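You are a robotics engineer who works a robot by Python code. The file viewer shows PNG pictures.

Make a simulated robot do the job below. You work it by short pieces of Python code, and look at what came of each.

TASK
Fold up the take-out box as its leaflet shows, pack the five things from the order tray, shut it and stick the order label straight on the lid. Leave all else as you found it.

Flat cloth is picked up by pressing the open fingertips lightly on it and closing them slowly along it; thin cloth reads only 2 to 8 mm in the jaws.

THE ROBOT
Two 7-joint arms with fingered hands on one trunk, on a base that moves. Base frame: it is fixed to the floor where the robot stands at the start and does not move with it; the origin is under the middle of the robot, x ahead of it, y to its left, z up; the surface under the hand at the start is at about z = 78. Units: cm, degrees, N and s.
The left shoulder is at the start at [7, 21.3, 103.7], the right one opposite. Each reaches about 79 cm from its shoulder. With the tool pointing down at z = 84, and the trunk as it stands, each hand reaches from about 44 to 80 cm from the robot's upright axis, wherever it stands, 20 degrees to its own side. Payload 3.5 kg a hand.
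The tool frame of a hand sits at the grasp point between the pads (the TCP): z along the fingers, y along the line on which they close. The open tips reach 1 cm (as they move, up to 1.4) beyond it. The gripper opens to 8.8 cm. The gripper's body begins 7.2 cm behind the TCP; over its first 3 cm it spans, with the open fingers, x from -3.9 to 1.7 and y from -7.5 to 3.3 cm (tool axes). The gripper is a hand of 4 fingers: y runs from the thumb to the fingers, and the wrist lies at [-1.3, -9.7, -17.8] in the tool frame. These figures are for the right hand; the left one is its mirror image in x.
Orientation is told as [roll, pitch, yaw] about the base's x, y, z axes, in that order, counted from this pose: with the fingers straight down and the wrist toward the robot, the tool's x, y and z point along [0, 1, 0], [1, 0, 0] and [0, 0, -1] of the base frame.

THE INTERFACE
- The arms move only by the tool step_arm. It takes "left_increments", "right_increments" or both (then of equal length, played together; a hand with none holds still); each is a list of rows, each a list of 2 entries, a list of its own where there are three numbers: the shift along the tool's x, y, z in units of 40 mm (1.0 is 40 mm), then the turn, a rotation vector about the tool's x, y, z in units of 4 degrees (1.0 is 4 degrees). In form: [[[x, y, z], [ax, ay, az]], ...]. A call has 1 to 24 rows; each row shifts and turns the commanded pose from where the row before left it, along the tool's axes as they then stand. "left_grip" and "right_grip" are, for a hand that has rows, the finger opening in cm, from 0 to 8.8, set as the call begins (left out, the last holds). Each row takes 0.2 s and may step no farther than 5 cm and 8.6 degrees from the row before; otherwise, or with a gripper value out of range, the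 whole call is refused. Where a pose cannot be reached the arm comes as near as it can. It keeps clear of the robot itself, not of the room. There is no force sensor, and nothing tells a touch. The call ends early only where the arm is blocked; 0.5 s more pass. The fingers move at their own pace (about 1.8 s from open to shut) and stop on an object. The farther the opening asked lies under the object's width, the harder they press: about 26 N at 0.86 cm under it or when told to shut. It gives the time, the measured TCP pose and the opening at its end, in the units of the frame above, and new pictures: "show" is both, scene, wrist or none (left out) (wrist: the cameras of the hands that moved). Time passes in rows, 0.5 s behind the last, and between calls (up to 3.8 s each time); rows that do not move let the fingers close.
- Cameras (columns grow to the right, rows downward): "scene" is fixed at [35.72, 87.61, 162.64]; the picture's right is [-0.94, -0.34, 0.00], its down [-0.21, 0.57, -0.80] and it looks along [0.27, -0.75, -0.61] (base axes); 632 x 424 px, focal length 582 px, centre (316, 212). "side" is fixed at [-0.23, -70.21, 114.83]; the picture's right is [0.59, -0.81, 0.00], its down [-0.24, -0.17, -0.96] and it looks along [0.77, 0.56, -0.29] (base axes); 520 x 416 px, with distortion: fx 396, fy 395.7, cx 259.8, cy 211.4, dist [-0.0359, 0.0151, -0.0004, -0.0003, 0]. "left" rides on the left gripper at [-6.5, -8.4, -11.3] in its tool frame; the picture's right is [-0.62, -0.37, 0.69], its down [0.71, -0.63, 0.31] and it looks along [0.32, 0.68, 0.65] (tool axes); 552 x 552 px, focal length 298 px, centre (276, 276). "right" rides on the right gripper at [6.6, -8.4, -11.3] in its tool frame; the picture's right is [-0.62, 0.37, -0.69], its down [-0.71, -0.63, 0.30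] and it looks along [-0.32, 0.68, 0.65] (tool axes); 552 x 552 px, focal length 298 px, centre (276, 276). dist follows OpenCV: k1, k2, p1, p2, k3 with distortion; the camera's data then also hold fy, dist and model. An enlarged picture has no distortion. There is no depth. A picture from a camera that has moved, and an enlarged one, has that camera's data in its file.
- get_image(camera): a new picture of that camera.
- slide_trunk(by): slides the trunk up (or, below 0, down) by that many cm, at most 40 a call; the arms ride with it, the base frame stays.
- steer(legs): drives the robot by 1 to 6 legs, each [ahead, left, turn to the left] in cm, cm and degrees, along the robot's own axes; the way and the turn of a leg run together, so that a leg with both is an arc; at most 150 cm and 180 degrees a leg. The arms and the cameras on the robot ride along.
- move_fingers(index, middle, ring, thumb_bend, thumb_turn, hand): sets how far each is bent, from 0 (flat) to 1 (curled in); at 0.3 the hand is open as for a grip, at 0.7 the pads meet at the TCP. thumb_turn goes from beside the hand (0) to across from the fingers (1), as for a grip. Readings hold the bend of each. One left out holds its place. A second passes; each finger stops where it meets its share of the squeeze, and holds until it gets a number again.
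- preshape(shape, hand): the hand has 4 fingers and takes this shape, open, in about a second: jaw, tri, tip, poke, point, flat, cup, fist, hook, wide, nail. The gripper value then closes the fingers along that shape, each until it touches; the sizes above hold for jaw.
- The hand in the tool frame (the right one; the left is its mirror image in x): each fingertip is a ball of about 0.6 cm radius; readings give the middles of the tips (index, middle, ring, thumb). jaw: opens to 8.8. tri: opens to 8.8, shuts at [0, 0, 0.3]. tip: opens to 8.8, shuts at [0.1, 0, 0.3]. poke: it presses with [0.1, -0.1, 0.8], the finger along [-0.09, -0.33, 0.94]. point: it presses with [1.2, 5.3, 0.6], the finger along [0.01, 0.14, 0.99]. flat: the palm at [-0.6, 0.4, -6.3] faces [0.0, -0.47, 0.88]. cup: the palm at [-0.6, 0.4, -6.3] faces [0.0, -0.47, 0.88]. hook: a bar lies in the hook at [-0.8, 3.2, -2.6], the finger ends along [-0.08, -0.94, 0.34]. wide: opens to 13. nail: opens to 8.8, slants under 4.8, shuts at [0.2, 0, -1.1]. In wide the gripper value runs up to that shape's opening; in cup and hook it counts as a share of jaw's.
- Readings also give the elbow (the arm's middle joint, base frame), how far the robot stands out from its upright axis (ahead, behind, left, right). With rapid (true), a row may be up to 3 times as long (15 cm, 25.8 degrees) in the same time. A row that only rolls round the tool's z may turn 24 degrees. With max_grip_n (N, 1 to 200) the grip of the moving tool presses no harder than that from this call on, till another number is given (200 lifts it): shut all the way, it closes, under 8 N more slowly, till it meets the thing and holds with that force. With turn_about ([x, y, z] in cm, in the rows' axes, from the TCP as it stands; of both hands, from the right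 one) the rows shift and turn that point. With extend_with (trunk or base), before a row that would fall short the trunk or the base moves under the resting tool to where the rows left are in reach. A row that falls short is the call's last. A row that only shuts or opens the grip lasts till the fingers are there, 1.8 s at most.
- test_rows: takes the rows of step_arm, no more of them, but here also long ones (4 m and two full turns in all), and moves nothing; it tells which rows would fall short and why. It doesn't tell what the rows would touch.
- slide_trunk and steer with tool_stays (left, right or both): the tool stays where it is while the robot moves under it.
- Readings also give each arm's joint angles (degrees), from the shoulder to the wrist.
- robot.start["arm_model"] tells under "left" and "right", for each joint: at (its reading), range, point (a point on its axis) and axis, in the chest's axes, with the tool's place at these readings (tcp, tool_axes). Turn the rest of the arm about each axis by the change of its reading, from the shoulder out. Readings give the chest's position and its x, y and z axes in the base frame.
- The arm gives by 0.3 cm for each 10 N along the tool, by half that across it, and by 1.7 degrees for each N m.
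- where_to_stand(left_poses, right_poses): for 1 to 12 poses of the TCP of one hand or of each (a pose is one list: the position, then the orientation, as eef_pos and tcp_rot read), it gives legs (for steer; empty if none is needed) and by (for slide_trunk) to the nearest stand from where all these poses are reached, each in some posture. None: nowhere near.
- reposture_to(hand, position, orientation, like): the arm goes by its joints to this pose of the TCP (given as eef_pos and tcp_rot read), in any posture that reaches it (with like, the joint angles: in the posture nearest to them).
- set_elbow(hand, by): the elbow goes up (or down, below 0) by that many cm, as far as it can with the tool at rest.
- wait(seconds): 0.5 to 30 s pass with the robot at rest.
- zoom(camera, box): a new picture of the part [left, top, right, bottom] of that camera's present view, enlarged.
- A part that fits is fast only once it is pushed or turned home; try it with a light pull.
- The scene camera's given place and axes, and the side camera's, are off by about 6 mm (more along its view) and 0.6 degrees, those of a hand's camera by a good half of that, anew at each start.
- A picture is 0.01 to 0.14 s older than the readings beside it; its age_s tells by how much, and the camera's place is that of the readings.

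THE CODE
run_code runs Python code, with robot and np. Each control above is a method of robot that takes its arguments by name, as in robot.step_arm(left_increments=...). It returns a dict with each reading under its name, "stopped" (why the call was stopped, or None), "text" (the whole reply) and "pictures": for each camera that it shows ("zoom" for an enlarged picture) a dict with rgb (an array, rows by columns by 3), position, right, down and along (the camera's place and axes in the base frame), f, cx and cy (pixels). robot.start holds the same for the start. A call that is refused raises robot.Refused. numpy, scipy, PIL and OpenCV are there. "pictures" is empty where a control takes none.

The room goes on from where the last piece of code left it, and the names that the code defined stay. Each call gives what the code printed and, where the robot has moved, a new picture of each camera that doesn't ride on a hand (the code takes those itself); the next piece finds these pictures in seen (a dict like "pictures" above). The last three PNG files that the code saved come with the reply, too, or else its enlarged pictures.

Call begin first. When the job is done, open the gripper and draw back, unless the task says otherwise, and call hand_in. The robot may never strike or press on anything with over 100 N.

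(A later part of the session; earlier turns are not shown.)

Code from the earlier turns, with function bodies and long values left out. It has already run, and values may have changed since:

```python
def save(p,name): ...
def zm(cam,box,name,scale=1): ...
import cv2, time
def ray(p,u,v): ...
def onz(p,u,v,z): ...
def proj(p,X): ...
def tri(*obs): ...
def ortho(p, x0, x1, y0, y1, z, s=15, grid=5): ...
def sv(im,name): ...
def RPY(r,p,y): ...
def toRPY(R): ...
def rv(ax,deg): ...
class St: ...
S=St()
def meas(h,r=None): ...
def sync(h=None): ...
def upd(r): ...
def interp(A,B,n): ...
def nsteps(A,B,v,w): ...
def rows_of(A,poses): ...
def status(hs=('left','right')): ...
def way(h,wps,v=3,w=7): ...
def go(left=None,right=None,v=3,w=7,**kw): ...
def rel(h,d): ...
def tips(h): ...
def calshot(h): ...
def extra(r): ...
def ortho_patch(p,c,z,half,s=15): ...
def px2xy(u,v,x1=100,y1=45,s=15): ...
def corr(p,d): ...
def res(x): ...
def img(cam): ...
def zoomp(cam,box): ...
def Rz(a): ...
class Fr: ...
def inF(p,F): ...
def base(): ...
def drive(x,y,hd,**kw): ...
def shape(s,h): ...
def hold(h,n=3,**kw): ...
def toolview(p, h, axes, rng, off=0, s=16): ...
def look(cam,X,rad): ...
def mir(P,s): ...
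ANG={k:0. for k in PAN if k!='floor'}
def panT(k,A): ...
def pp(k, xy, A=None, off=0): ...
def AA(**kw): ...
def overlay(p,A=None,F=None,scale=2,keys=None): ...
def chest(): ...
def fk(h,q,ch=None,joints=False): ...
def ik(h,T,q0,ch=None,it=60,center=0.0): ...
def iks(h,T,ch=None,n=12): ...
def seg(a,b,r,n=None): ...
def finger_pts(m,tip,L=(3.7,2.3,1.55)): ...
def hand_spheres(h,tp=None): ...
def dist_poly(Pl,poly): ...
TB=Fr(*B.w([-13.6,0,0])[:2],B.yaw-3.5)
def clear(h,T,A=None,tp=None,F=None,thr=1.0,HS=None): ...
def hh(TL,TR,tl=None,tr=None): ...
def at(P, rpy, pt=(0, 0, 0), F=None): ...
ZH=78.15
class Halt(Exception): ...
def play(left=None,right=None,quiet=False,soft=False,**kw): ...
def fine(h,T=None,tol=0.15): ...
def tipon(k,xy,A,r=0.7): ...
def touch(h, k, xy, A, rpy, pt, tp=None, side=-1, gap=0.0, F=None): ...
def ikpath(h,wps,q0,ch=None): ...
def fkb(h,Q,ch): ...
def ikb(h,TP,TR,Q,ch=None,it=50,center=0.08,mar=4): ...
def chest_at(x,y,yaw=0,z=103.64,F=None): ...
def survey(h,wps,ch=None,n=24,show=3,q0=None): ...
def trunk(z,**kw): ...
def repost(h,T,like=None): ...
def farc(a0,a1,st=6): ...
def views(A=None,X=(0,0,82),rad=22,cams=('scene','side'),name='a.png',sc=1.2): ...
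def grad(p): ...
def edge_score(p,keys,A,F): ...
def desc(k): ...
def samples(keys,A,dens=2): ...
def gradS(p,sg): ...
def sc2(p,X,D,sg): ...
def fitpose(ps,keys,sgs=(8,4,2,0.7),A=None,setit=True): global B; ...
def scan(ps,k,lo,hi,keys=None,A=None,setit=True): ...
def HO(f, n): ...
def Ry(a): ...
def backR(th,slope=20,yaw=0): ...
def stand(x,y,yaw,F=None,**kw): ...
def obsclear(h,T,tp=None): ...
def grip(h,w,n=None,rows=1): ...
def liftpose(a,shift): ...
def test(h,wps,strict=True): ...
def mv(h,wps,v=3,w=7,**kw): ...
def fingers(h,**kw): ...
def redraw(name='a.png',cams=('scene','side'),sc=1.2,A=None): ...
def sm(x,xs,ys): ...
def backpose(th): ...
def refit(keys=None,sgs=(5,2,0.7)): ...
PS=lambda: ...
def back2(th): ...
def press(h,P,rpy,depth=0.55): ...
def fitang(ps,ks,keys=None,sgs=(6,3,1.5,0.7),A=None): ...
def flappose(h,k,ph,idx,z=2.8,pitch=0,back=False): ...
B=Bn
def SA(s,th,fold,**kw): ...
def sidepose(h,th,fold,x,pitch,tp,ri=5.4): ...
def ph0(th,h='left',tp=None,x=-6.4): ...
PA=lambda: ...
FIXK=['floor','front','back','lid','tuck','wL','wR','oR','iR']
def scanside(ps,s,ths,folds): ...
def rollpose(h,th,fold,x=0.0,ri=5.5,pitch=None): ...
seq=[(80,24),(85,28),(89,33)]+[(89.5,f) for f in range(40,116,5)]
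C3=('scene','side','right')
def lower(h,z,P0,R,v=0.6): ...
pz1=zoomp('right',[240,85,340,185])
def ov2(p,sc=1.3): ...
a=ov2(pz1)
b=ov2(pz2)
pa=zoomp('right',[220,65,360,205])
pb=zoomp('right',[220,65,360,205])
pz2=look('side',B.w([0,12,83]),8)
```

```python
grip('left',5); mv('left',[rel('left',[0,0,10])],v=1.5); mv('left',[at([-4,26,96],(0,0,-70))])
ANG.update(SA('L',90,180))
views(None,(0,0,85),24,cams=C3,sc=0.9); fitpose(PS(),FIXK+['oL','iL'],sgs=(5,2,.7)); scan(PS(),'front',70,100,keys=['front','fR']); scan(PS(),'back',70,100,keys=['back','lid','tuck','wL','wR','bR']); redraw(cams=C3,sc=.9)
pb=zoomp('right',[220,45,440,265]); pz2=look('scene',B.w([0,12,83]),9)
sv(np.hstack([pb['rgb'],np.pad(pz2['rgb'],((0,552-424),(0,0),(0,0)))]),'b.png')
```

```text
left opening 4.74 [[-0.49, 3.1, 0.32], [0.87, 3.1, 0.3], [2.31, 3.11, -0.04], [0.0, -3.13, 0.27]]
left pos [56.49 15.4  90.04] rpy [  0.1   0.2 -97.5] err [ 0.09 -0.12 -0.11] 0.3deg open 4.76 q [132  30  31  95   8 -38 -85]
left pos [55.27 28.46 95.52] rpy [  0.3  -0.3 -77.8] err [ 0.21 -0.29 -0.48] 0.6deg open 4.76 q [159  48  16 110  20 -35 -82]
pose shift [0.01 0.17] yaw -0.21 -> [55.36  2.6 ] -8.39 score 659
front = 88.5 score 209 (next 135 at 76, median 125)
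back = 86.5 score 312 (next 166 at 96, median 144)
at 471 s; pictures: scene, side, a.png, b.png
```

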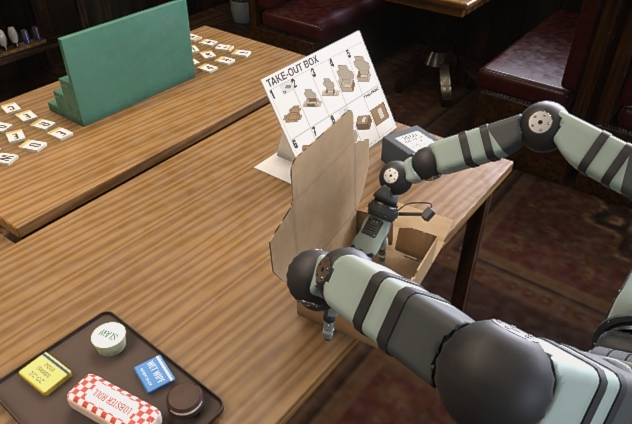

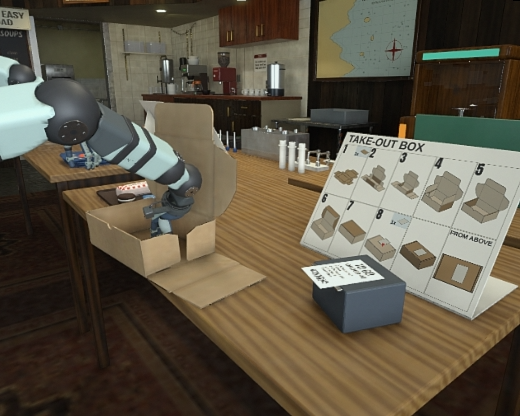

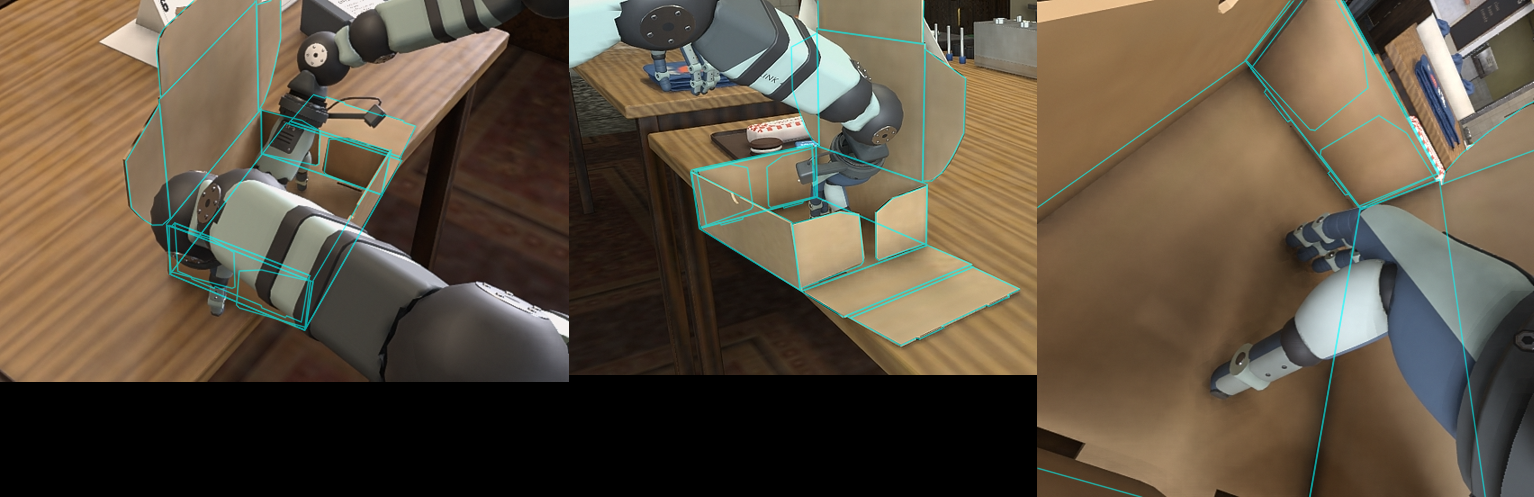

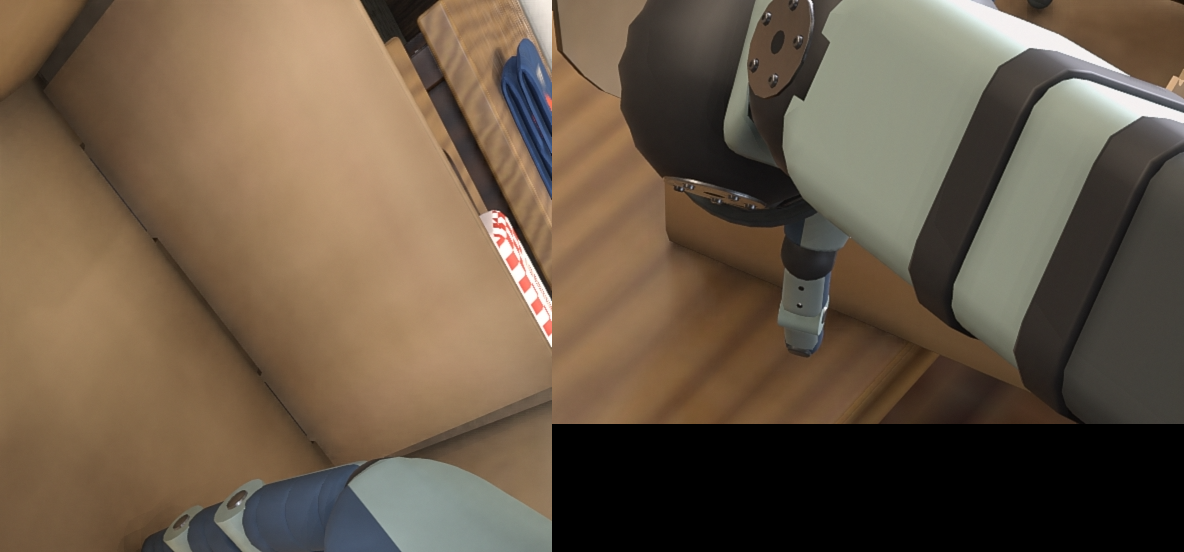

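```python
go(right=rel('right',[0,0,2]),v=1,quiet=True)
mv('right',[at([0,-5,94],(0,0,84)),at([-8,-24,97],(0,0,70))])
mv('left',[at([0,13,92],(0,0,-90))],left_grip=5); fine('left'); mv('left',[at([0,13,83.3],(0,0,-90))],v=1.5); grip('left',0,26)
def carry(h,Bn,n=12,lift=0.0):
    P,R=S.cmd[h]; Pl=B.l(P); Rl=B.R.T@R; out=[]
    for t in np.linspace(0,1,n+1)[1:]:
        o=B.o+(Bn.o-B.o)*t; F=Fr(o[0],o[1],B.yaw+(Bn.yaw-B.yaw)*t); out.append((F.w(Pl)+[0,0,lift*min(1,4*t,4*(1-t))],F.R@Rl))
    return out
Bn=Fr(*TB.w([5.0,1.0,0])[:2],TB.yaw-7.5)
mv('left',carry('left',Bn,14),v=1)
B=Bn; grip('left',5); mv('left',[rel('left',[0,0,9])],v=1.5)
C3=('scene','side','left')
views(None,(0,-4,85),24,cams=C3,sc=0.9); FIXK=['floor','front','back','lid','tuck','wL','wR','oL','iL']; fitpose(PS(),FIXK+['oR','iR'],sgs=(10,5,2,.7)); redraw(cams=C3,sc=.9); print('box in table frame',TB.l(B.o),B.yaw-TB.yaw)
```

```text
right pos [ 43.63 -19.8   97.35] rpy [-0.1 -0.1 62.1] err [-0.31  0.17  0.35] 0.5deg open 8.51 q [146  37  16  88   4 -59 -91]
left pos [57.67 15.54 91.82] rpy [ -0.1  -0.2 -97.7] err [ 0.42  0.08 -0.18] 0.7deg open 4.76 q [133  30  31  91   7 -43 -85]
left pos [57.25 15.49 83.08] rpy [ -0.1   0.2 -98.2] err [-0.    0.03 -0.22] 0.3deg open 4.76 q [122  29  30  91   4 -34 -90]
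left opening 0.72 [[-0.48, 0.61, 0.32], [0.9, 0.8, 0.23], [2.27, 0.82, -0.05], [0.01, -1.03, 0.18]]
left pos [61.02 15.34 83.2 ] rpy [  -0.5    0.2 -114.1] err [ 0.02 -0.15 -0.1 ] 0.6deg open 0.46 q [114  22  29  70  -2 -55 -99]
left opening 4.87 [[-0.46, 3.11, 0.29], [0.95, 3.11, 0.34], [2.27, 3.06, 0.01], [-0.01, -3.28, 0.19]]
left pos [60.68 15.26 92.26] rpy [  -0.5    0.3 -114.1] err [-0.32 -0.23 -0.04] 0.6deg open 4.87 q [125  23  30  72   0 -63 -94]
pose shift [2.2  0.06] yaw 9.52 -> [57.69  2.78] -14.75 score 836
box in table frame [7.19 0.77 0.  ] 2.020588186591908
at 490 s; pictures: scene, side, a.png
```

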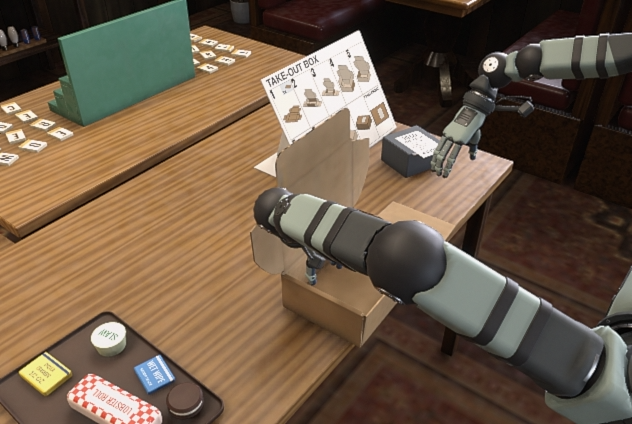

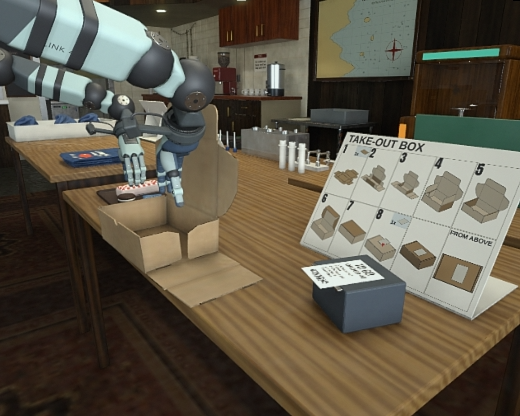

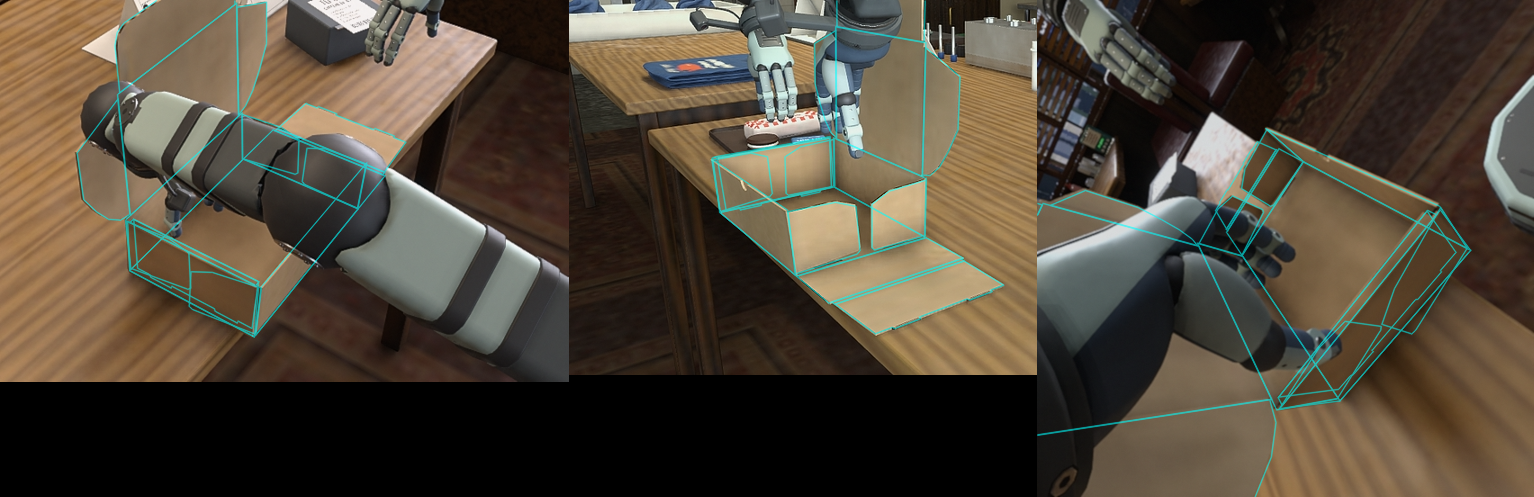

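```python
mv('left',[at([0,13,91],(0,0,-92))],quiet=True); fine('left'); mv('left',[at([0,13,83.3],(0,0,-92))],v=1.5); grip('left',0,20)
mv('right',[at([-9.2,-8.5,93],(0,0,0))],right_grip=5); fine('right'); mv('right',[at([-9.2,-8.5,83.3],(0,0,0))],v=1.5); grip('right',0,10)
piv=B.w([0,13,0]); o=piv+Rz(-10)@(B.o-piv); Bn=Fr(o[0],o[1],B.yaw-10)
cl,cr=carry('left',Bn,12),carry('right',Bn,12); test('left',cl); test('right',cr)
play(left=cl,right=cr); B=Bn
mv('right',[rel('right',B.R@[0.25,0,0])],quiet=True)
play(left=[S.cmd['left']],right=[S.cmd['right']],left_grip=5,right_grip=5,quiet=True)
go(left=rel('left',[0,0,9]),right=rel('right',[0,0,10]),v=1.5)
views(None,(0,-4,85),24,cams=C3,sc=0.9); fitpose(PS(),FIXK+['oR','iR'],sgs=(10,5,2,.7)); scan(PS()+[S.p_left],'front',70,100,keys=['front','fR']); scan(PS(),'back',70,100,keys=['back','lid','tuck','wL','wR','bR']); scan([S.p_side],'fR',70,110); scan([S.p_side],'bR',70,110); redraw(cams=C3,sc=.9); print('box in table frame',TB.l(B.o),B.yaw-TB.yaw)
```

```text
left pos [60.94 15.15 83.36] rpy [  -0.2   -0.3 -106.9] err [-0.06 -0.21  0.06] 0.4deg open 4.87 q [116  24  30  74   0 -49 -95]
left opening 0.09 [[-0.44, 0.54, 0.42], [0.92, 0.43, 0.38], [2.32, 0.16, 0.0], [-0.09, -1.17, 0.17]]
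right pos [46.34 -2.77 93.04] rpy [ -0.2  -0.1 -14.6] err [-0.29  0.32  0.04] 0.3deg open 4.95 q [149   9  40 121  37   2   8]
right pos [47.45 -3.6  85.88] rpy [ -0.6  -3.8 -15.1] err [ 0.82 -0.51  2.58] 3.9deg open 4.81 q [137   5  35 120  35  18   9]
right opening 0.75 [[0.49, 0.32, 0.43], [-0.88, 0.07, -1.44], [-2.25, 0.37, -0.09], [0.0, -1.13, 0.3]]
left pos [60.98 15.22 83.48] rpy [   0.    -0.4 -117.1] err [-0.02 -0.14  0.18] 0.5deg open 0.14 q [ 114   22   29   68   -3  -58 -100]
right pos [43.87 -0.32 83.73] rpy [  0.3  -0.6 -24.3] err [ 0.23 -0.    0.43] 0.8deg open 0.6 q [137  -4  41 125  45  16  32]
left pos [61.15 15.3  92.34] rpy [   0.2   -0.2 -116.8] err [ 0.15 -0.06  0.04] 0.3deg open 4.97 q [123  22  30  69  -1 -65 -95]
right pos [43.9  -0.61 93.32] rpy [  0.1  -0.1 -24.4] err [ 0.03 -0.19  0.02] 0.4deg open 4.89 q [152   4  46 124  46  -1  25]
pose shift [0.27 0.42] yaw 0.91 -> [55.98  3.82] -23.84 score 870
front = 86.5 score 300 (next 201 at 92, median 179)
back = 86.0 score 317 (next 124 at 91.5, median 84)
fR = 89.0 score 40 (next 35 at 83.5, median 29)
bR = 83.5 score 43 (next 30 at 78, median 23)
box in table frame [5.25 1.27 0.  ] -7.074241918964152
at 512 s; pictures: scene, side, a.png
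```

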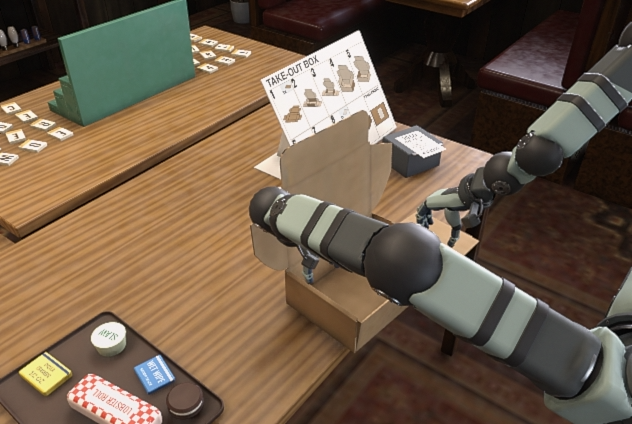

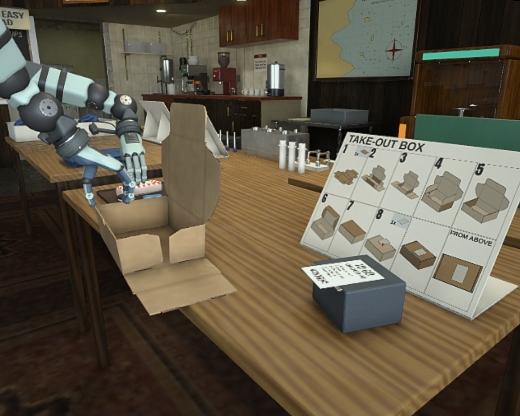

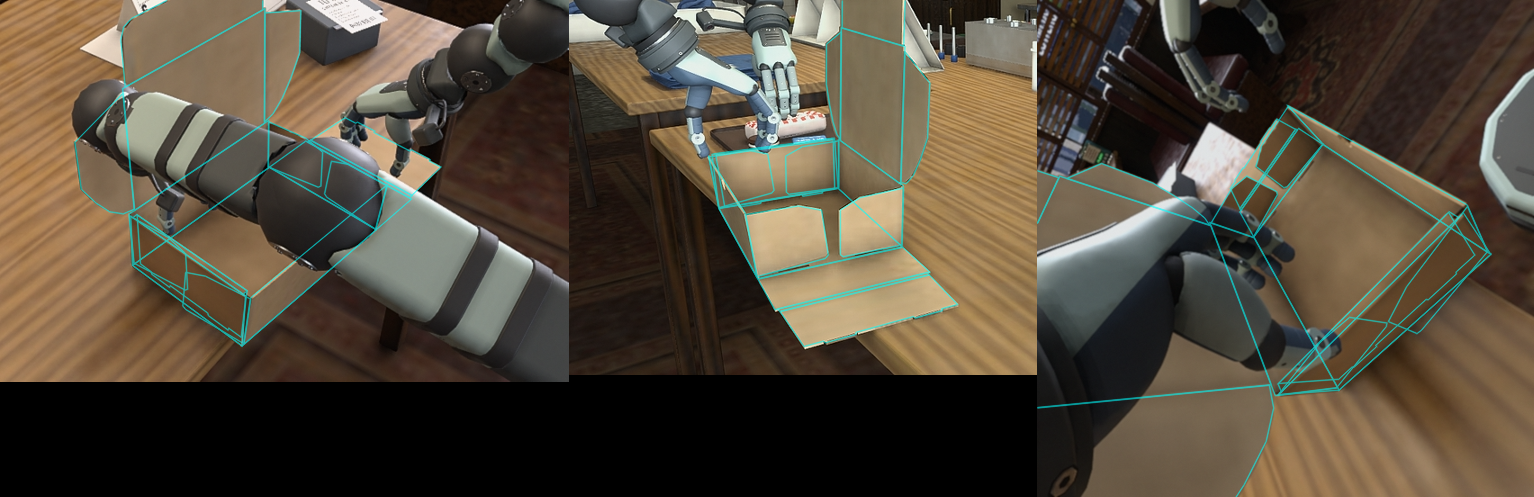

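```python
def guarded(h,T,step=0.8,tol=0.55,**kw):
    T=(np.array(T[0],float),T[1]); test(h,[T]); e0=meas(h)[0]-S.cmd[h][0]; t0=np.array(S.r[h+'_fingertips'])
    for P in way(h,[T],v=step,w=4):
        prev=S.cmd[h]; play(**{h:[P]},quiet=True,**kw); e=meas(h)[0]-S.cmd[h][0]-e0; dt=np.abs(np.array(S.r[h+'_fingertips'])-t0).max()
        if np.linalg.norm(e)>tol or dt>0.5:
            print('contact? err',e,'finger %.2f'%dt,'at',B.l(meas(h)[0])); play(**{h:[prev]},quiet=True); raise Halt('guard')
    status([h])
print(B.l(np.r_[base()[:2],0]),base()[2]-B.yaw)
mv('right',[at([-7,-22,96],(0,0,60))])
shape('flat','right'); FLAT_R=np.array(S.r['right_fingertips']); grip('left',8.8)
Th=at([1.8,3.8,78.6],(0,0,-84))
print({k:v for k,v in clear('left',Th,thr=2).items() if k[1] not in('floor','table')})
L0=[]
for th in (-3,0,30,60,90):
    T,A=ph0(th,'right'); L0.append(T); print(th,obsclear('right',T),{k:v for k,v in clear('right',T,A,thr=1.5).items() if k[1]!='iR'},hh(Th,T))
w=[(L0[0][0]+B.R@[-2,-6,12],L0[0][1]),(L0[0][0]+B.R@[-1.5,-5.5,0],L0[0][1])]
for T in w: print(obsclear('right',T),clear('right',T,thr=1.5))
print(test('right',w+L0,False),test('left',[Th],False))
```

```text
[-54.77  -6.89   0.  ] 5.344241918964151
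right pos [ 40.74 -13.8   95.96] rpy [ 0.3 -0.2 36.6] err [ 0.06 -0.32 -0.04] 0.6deg open 4.89 q [156  46  24 115  21 -27 -71]
left opening 8.17 [[-0.47, 4.89, 0.25], [0.84, 4.88, 0.33], [2.26, 4.97, 0.0], [0.07, -5.08, 0.11]]
{('flange', 'bL'): 1.92, ('flange', 'oL'): 1.95, ('flange', 'tL'): 1.52, ('cam', 'tL'): 1.91, ('flange', 'iL'): 1.52, ('cam', 'iL'): 1.91}
-3 (13.5, 'label') {} 26.6
0 (13.5, 'label') {} 26.6
30 (14.2, 'label') {} 24.5
60 (18.0, 'label') {} 20.5
90 (23.5, 'label') {} 14.6
(16.8, 'label') {}
(15.7, 'label') {}
True True
at 523 s; pictures: scene, side
```

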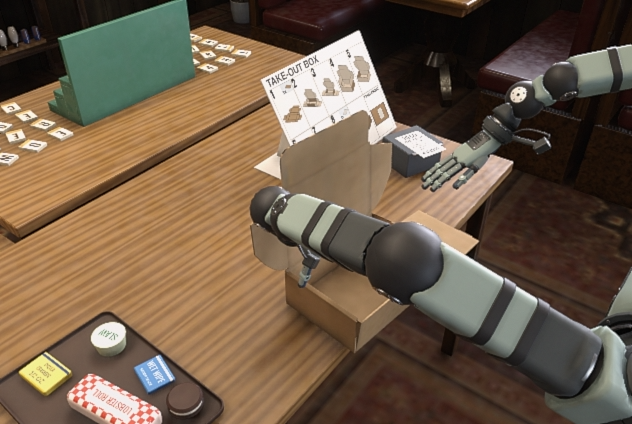

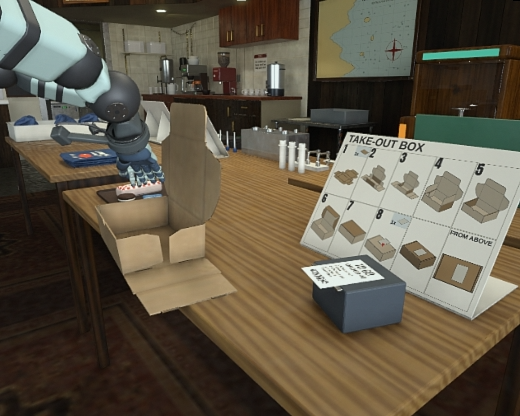

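```python
mv('left',[at([1.8,3.8,91],(0,0,-84))]); fine('left'); guarded('left',at([1.8,3.8,81],(0,0,-84)),step=1.3); press('left',(1.8,3.8),(0,0,-84),0.65)
mv('right',w); fine('right'); mv('right',[L0[0]],v=1.5)
mv('right',[ph0(t,'right',x=sm(t,[45,90],[-6.4,-2.5]))[0] for t in np.arange(0,91,3.75)],v=1.5); status(['left'])
ANG.update(SA('R',88,30))
views(None,(-2,-10,86),19,cams=C3,sc=0.9)
fitpose(PS(),FIXK,sgs=(5,2,.7)); scanside(PA(),'R',range(76,96,2),range(0,60,3)); redraw(cams=C3,sc=.9)
```

```text
left pos [59.34  6.39 91.13] rpy [   0.    -0.2 -107.8] err [ 0.18 -0.18  0.13] 0.2deg open 8.17 q [120  14  37  69   2 -53 -84]
left pos [59.07  6.76 80.92] rpy [   0.1   -0.3 -107.8] err [-0.09  0.19 -0.08] 0.3deg open 8.17 q [109  14  34  69  -1 -44 -89]
left pos [59.2   6.51 79.07] rpy [   0.4   -0.4 -108. ] err [ 0.04 -0.06  0.49] 0.6deg open 8.09 q [106  13  34  66  -2 -44 -90]
right pos [ 31.34 -29.97  69.5 ] rpy [  0.1 -24.1  64.2] err [ 0.03 -0.38 -0.08] 0.2deg open 8.07 q [  79   63   45   60  -17  -73 -120]
right pos [ 34.74 -25.03  69.49] rpy [ -0.4 -23.8  64.3] err [-0.16  0.14 -0.09] 0.4deg open 8.07 q [  85   60   40   70  -16  -63 -118]
right pos [ 44.62 -12.28  88.96] rpy [ -0.3 -12.3  64.6] err [-0.06  0.33  0.12] 0.6deg open 8.07 q [ 127   48   37   98   10  -43 -101]
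left pos [59.37  6.43 79.17] rpy [   0.5   -0.6 -108.2] err [ 0.21 -0.14  0.59] 0.9deg open 8.64 q [106  13  34  66  -2 -44 -90]
pose shift [ 0.03 -0.12] yaw -0.04 -> [55.96  3.69] -23.88 score 497
outer 91.1 fold 29.5 score 153
at 549 s; pictures: scene, side, a.png
```

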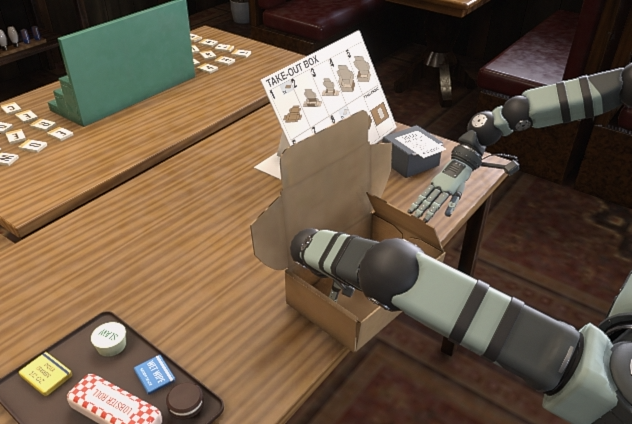

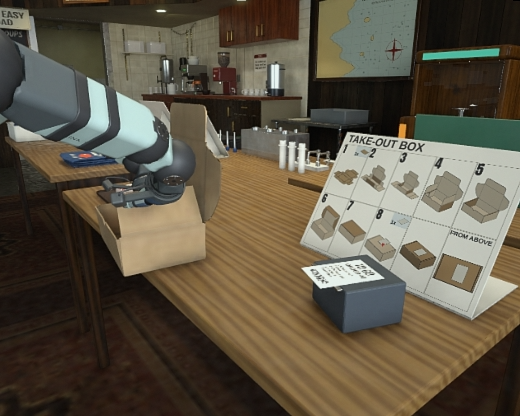

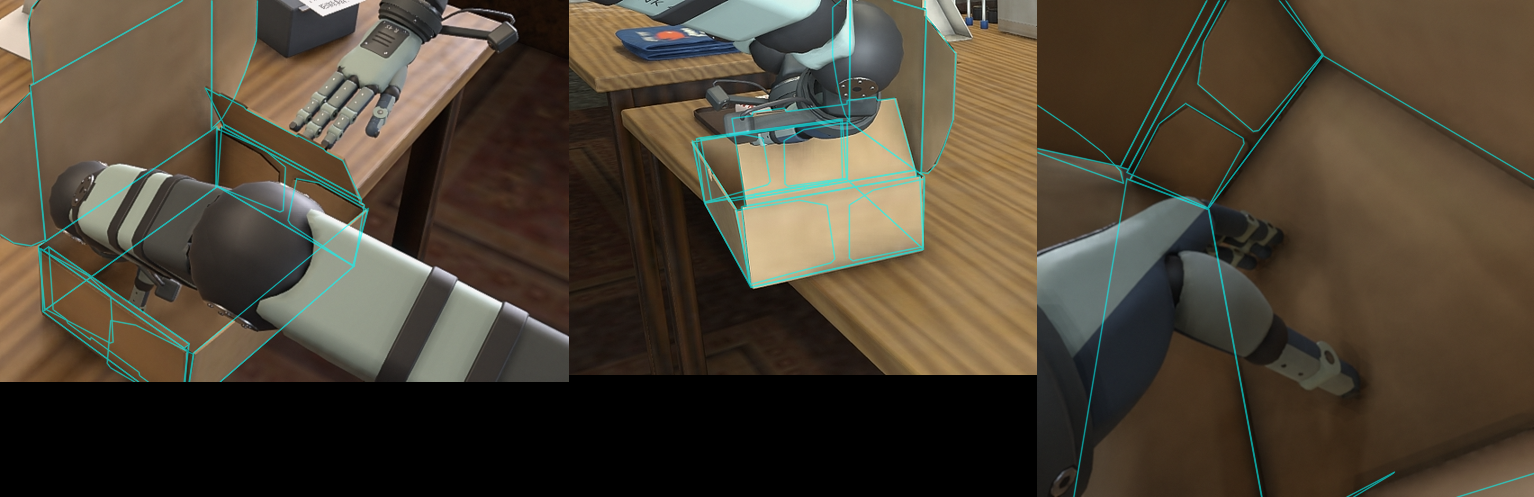

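```python
shape('jaw','right'); JAW_R=np.array(S.r['right_fingertips']); print(JAW_R)
mv('right',[rollpose('right',th,f,sm(f,[24,60],[-2.5,0]))[0] for th,f in seq],v=1.2); status(['left'])
ANG.update(SA('R',89.5,115))
hold('right',1,max_grip_n=22)
fingers('right',thumb_bend=0.58); print(B.l(tips('right'))-[0,0,ZH])
views(None,(0,-9,84),14,cams=C3,sc=0.9)
```

```text
[[ 0.49  4.94  0.15]
 [-0.92  4.97  0.4 ]
 [-2.32  4.92 -0.03]
 [-0.01 -4.99  0.06]]
right pos [49.94 -6.97 85.79] rpy [ 0.  -0.1 64.4] err [0.04 0.33 0.17] 0.3deg open 8.11 q [120  29  41  89  15 -36 -94]
left pos [59.38  6.44 79.14] rpy [   0.4   -0.7 -108. ] err [ 0.22 -0.13  0.56] 0.8deg open 8.65 q [106  13  34  66  -2 -44 -90]
right [0.32, 0.3, 0.3, 0.57, 0.97] [[0.45, 4.89, 0.14], [-0.86, 4.93, 0.27], [-2.32, 4.92, -0.03], [0.37, -2.22, 0.3]]
[[ -1.48  -7.28   7.51]
 [ -0.17  -7.28   7.38]
 [  1.29  -7.33   7.68]
 [ -1.61 -14.39   7.35]]
at 559 s; pictures: scene, side, a.png
```

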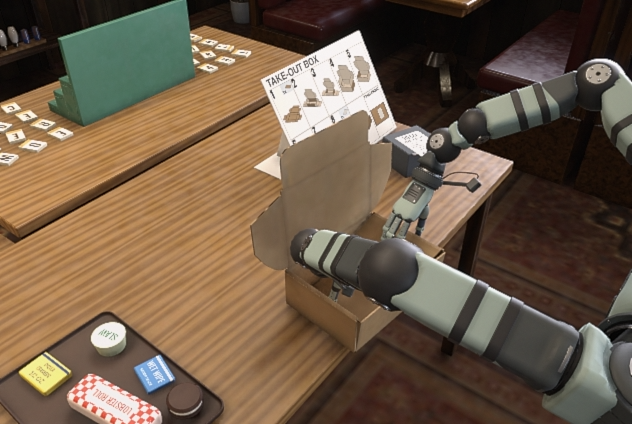

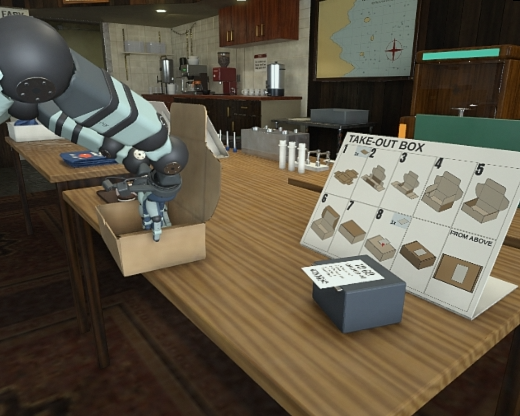

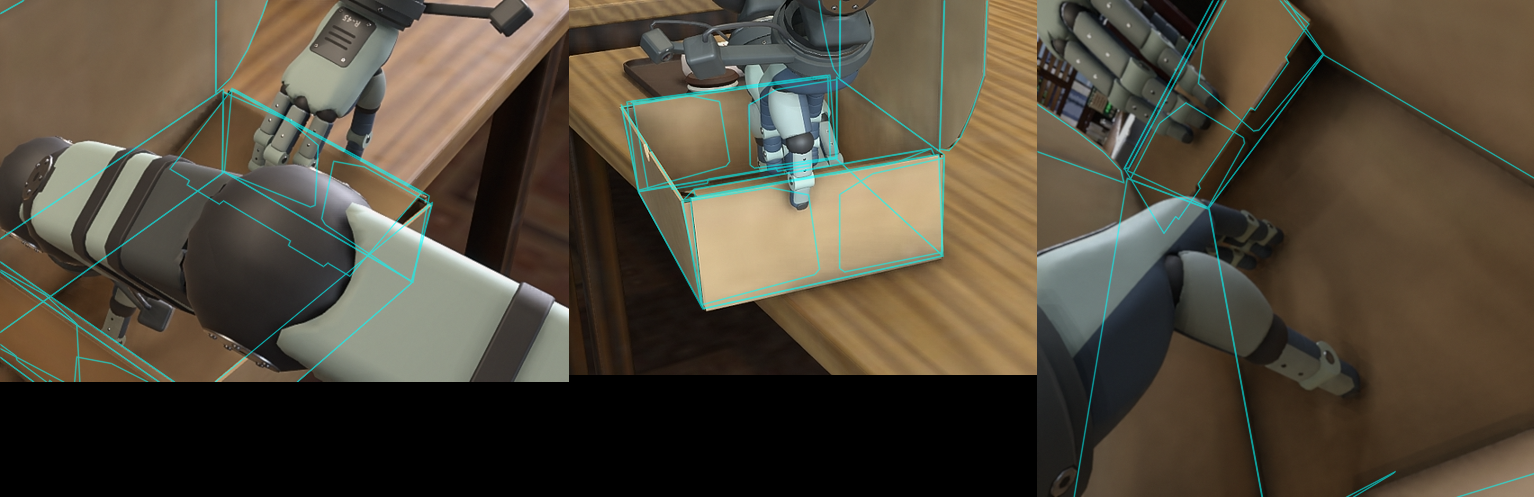

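```python
P0=B.l(S.cmd['right'][0]); R0R=S.cmd['right'][1]; print(P0)
lower('right',6.2,P0+[0,.1,0],R0R); fingers('right',index=.37,middle=.37,ring=.37)
lower('right',5.2,P0+[0,.1,0],R0R); fingers('right',index=.46,middle=.46,ring=.46)
lower('right',4.3,P0+[0,.1,0],R0R); fingers('right',index=.52,middle=.52,ring=.52); print(B.l(tips('right'))-[0,0,ZH])
play(right=[(B.w([P0[0],-12.7,ZH+4.0]),R0R)],right_grip=2.5,quiet=True); print(S.r['right_opening'])
guarded('right',(B.w([P0[0],-13.0,ZH+2.55]),R0R),step=0.5,tol=0.7)
pa=img('left')
grip('right',0,40); hold('right',3); print(S.r['right_opening'],B.l(tips('right'))-[0,0,ZH])
pb=zoomp('left',[120,50,340,270]); pz2=look('side',B.w([0,-12,83]),10)
def bright(im,g=1.8): return np.clip(im.astype(float)*g,0,255).astype('uint8')
sv(np.hstack([bright(pa['rgb']),bright(pb['rgb']),np.pad(pz2['rgb'],((0,552-417),(0,0),(0,0)))]),'a.png')
```

```text
[ -1.09 -12.5   85.62]
right [0.37, 0.39, 0.37, 0.51, 0.97] [[0.55, 4.19, 0.3], [-0.92, 3.96, 0.25], [-2.35, 4.3, 0.02], [0.37, -2.22, 0.3]]
right [0.45, 0.48, 0.46, 0.53, 0.98] [[0.49, 3.22, 0.41], [-0.93, 3.07, 0.17], [-2.3, 3.31, -0.04], [0.41, -2.14, 0.36]]
right [0.52, 0.51, 0.52, 0.56, 0.98] [[0.55, 2.59, 0.2], [-0.91, 2.71, 0.36], [-2.32, 2.67, 0.0], [0.41, -2.14, 0.36]]
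[[ -1.71  -9.41   4.11]
 [ -0.25  -9.34   3.96]
 [  1.16  -9.43   4.32]
 [ -1.73 -14.14   3.96]]
3.41
contact? err [ 0.15 -0.05  0.46] finger 0.54 at [ -1.21 -12.6   81.86]
Traceback (most recent call last):
  File "code77", line 7, in <module>
    guarded('right',(B.w([P0[0],-13.0,ZH+2.55]),R0R),step=0.5,tol=0.7)
    ~~~~~~~^^^^^^^^^^^^^^^^^^^^^^^^^^^^^^^^^^^^^^^^^^^^^^^^^^^^^^^^^^^
  File "code74", line 7, in guarded
    print('contact? err',e,'finger %.2f'%dt,'at',B.l(meas(h)[0])); play(**{h:[prev]},quiet=True); raise Halt('guard')
                                                                                                  ^^^^^^^^^^^^^^^^^^^
Halt: guard
at 571 s; pictures: scene, side
```

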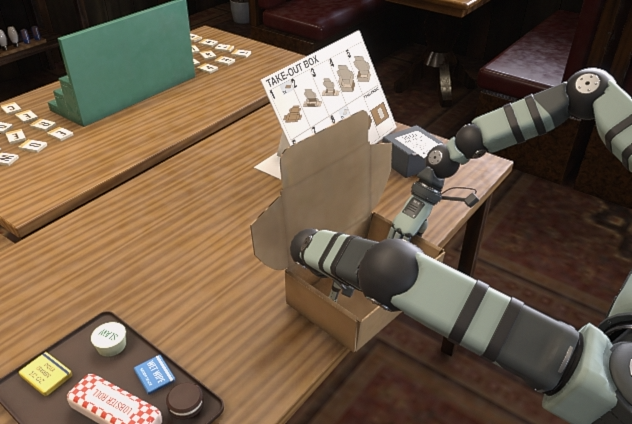

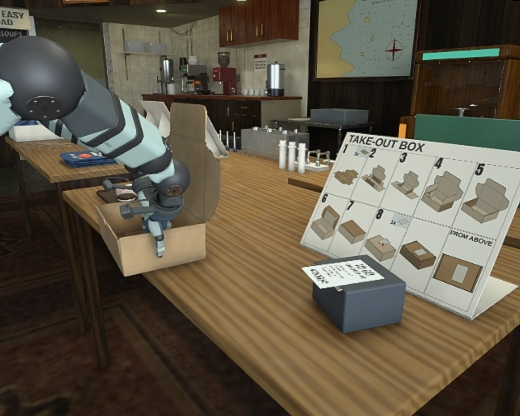

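```python
def bright(im,g=1.8): return np.clip(im.astype(float)*g,0,255).astype('uint8')
mv('right',[(B.w([P0[0],-13.1,ZH+3.9]),R0R)],v=.5)
grip('right',0,40); hold('right',3); print(S.r['right_opening'],B.l(tips('right'))-[0,0,ZH])
pa=zoomp('left',[120,50,340,270])
grip('right',2.2); hold('right',2)
guarded('right',(B.w([P0[0],-13.1,ZH+2.5]),R0R),step=0.5,tol=0.7)
grip('right',0,40); hold('right',3); print(S.r['right_opening'],B.l(tips('right'))-[0,0,ZH])
pb=zoomp('left',[120,50,340,270]); pz2=look('side',B.w([0,-12,83]),10)
sv(np.hstack([bright(pa['rgb']),bright(pb['rgb']),np.pad(pz2['rgb'],((0,552-417),(0,0),(0,0)))]),'a.png')
```

```text
right pos [49.71 -7.42 81.96] rpy [ 0.   0.2 64.3] err [ 0.06  0.42 -0.09] 0.3deg open 2.7 q [116  29  39  89  12 -34 -96]
right opening 2.32 [[0.41, 1.88, 0.34], [-0.86, 1.95, 0.35], [-2.3, 1.91, 0.02], [0.07, -1.1, 0.1]]
2.09 [[ -1.84 -10.86   3.52]
 [ -0.37 -10.82   3.47]
 [  1.07 -10.91   3.8 ]
 [ -1.39 -13.84   3.72]]
right opening 2.51 [[0.46, 2.1, 0.29], [-0.9, 2.09, 0.34], [-2.3, 2.12, -0.04], [0.07, -1.33, 0.22]]
right pos [49.77 -7.33 81.09] rpy [-0.4 -0.3 64.6] err [0.12 0.51 0.44] 0.7deg open 2.57 q [115  29  39  88  11 -33 -96]
right opening 2.2 [[0.37, 1.8, 0.36], [-1.01, 1.87, 0.1], [-2.35, 1.9, 0.04], [0.01, -1.2, 0.11]]
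2.15 [[ -1.58 -10.86   2.72]
 [ -0.36 -10.76   2.96]
 [  1.14 -10.82   3.05]
 [ -1.22 -13.71   2.9 ]]
at 578 s; pictures: scene, side, a.png
```

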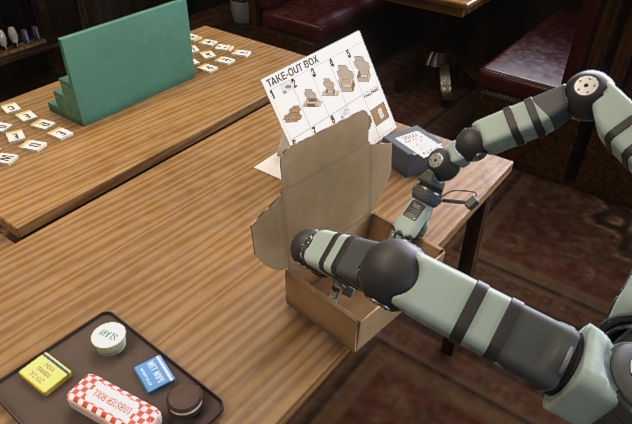

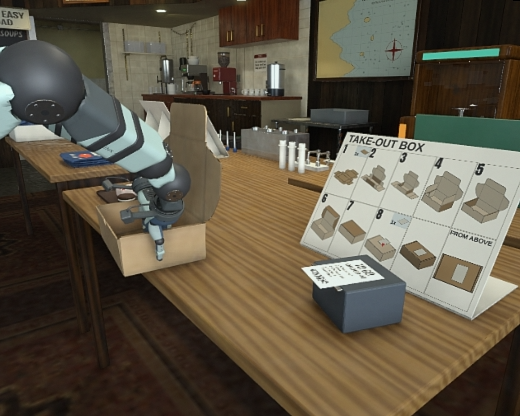

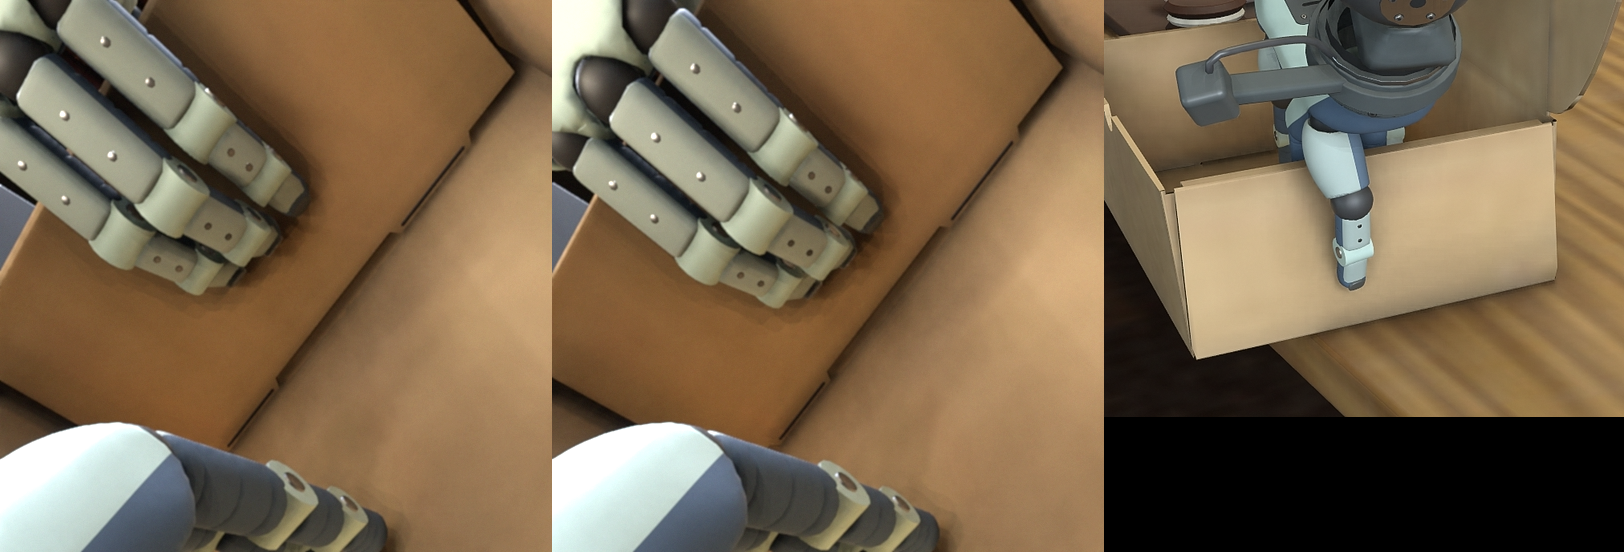

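```python
for i in range(5):
    mv('right',[rel('right',[0,0,0.25])],v=.125,quiet=True); hold('right',2)
    print(S.r['right_opening'],meas('right')[0]-S.cmd['right'][0],(B.l(tips('right'))-[0,0,ZH])[[1,3]].ravel(),meas('left')[0][2])
    if S.r['right_opening']<0.7: break
pb=zoomp('left',[120,50,340,270]); pz2=look('side',B.w([0,-12,83]),10)
sv(np.hstack([bright(pb['rgb']),np.pad(pz2['rgb'],((0,552-417),(0,0),(0,0)))]),'a.png')
```

```text
2.02 [-0.12  0.24  0.24] [ -0.32 -11.18   2.74  -1.28 -13.92   2.86] 79.14
1.85 [-0.14  0.41 -0.02] [ -0.47 -11.09   2.7   -1.38 -13.67   2.9 ] 79.18
1.46 [-0.1   0.2  -0.23] [ -0.29 -11.64   2.81  -1.26 -13.7    2.9 ] 79.15
1.12 [-0.09  0.34 -0.36] [ -0.4  -11.62   2.98  -1.59 -13.28   3.07] 79.28
0.96 [ 0.12  0.31 -0.25] [ -0.2  -11.63   3.24  -1.23 -13.46   3.44] 79.25
at 585 s; pictures: scene, side, a.png
```

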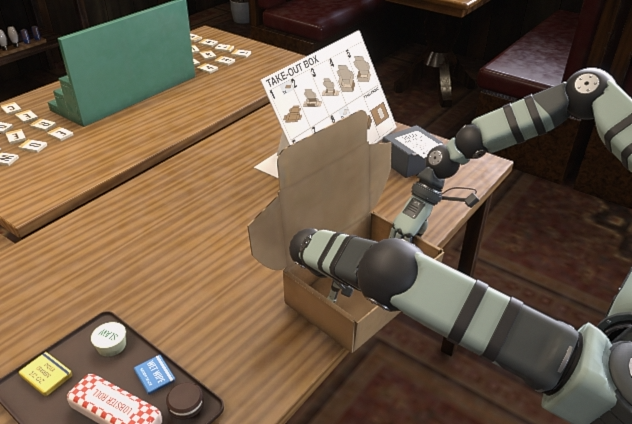

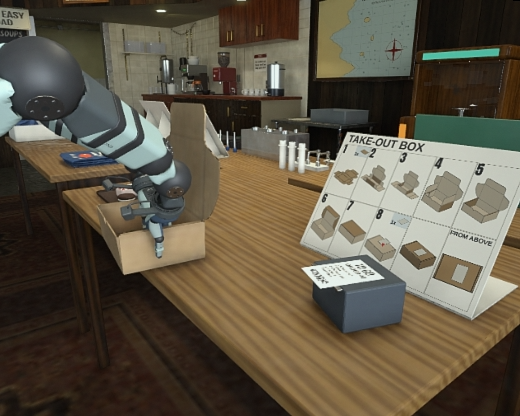

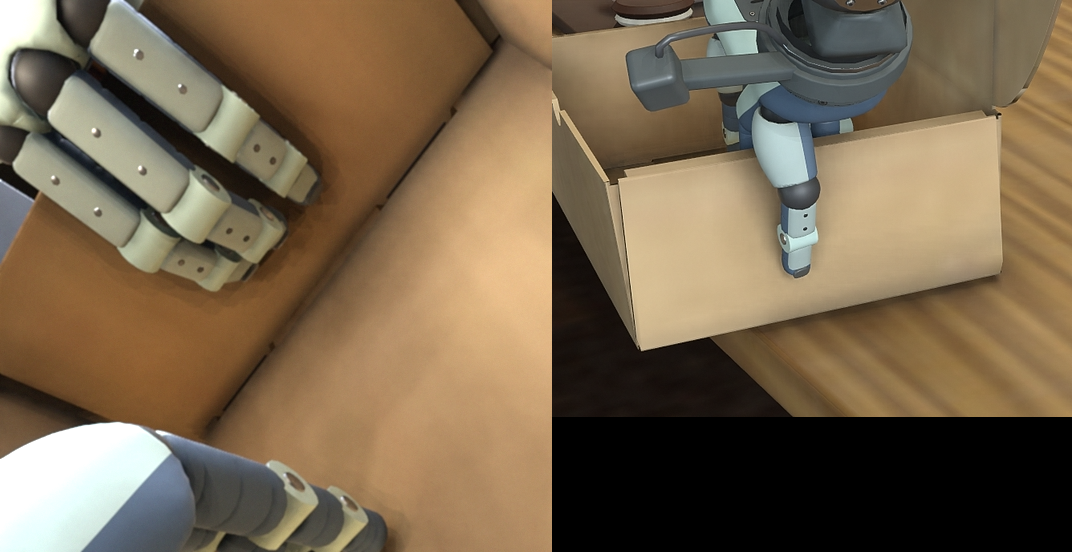

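```python
hold('right',5); print(S.r['right_opening'],S.r['right_fingertips'])
mv('right',[rel('right',[0,0,-1.0])],v=.2); print(S.r['right_opening'],S.r['right_fingertips'])
pa=zoomp('left',[190,80,330,220])
grip('right',2.5); hold('right',2)
pb=zoomp('left',[190,80,330,220])
sv(np.hstack([bright(pa['rgb']),bright(pb['rgb'])]),'a.png')
```

```text
1.0 [[0.31, 1.04, 0.23], [-0.88, 1.16, 0.26], [-2.32, 1.04, -0.03], [-0.05, -0.55, 0.07]]
right pos [49.58 -7.64 81.26] rpy [-0.2 -0.1 64.6] err [-0.07  0.2   0.36] 0.5deg open 1.01 q [115  29  38  88  11 -33 -96]
1.01 [[0.23, 0.98, 0.15], [-0.88, 1.16, 0.26], [-2.32, 1.04, -0.03], [-0.05, -0.55, 0.07]]
right opening 2.38 [[0.51, 1.82, 0.24], [-0.95, 1.81, 0.28], [-2.36, 1.9, -0.04], [-0.01, -1.97, 0.33]]
at 591 s; pictures: scene, side, a.png
```

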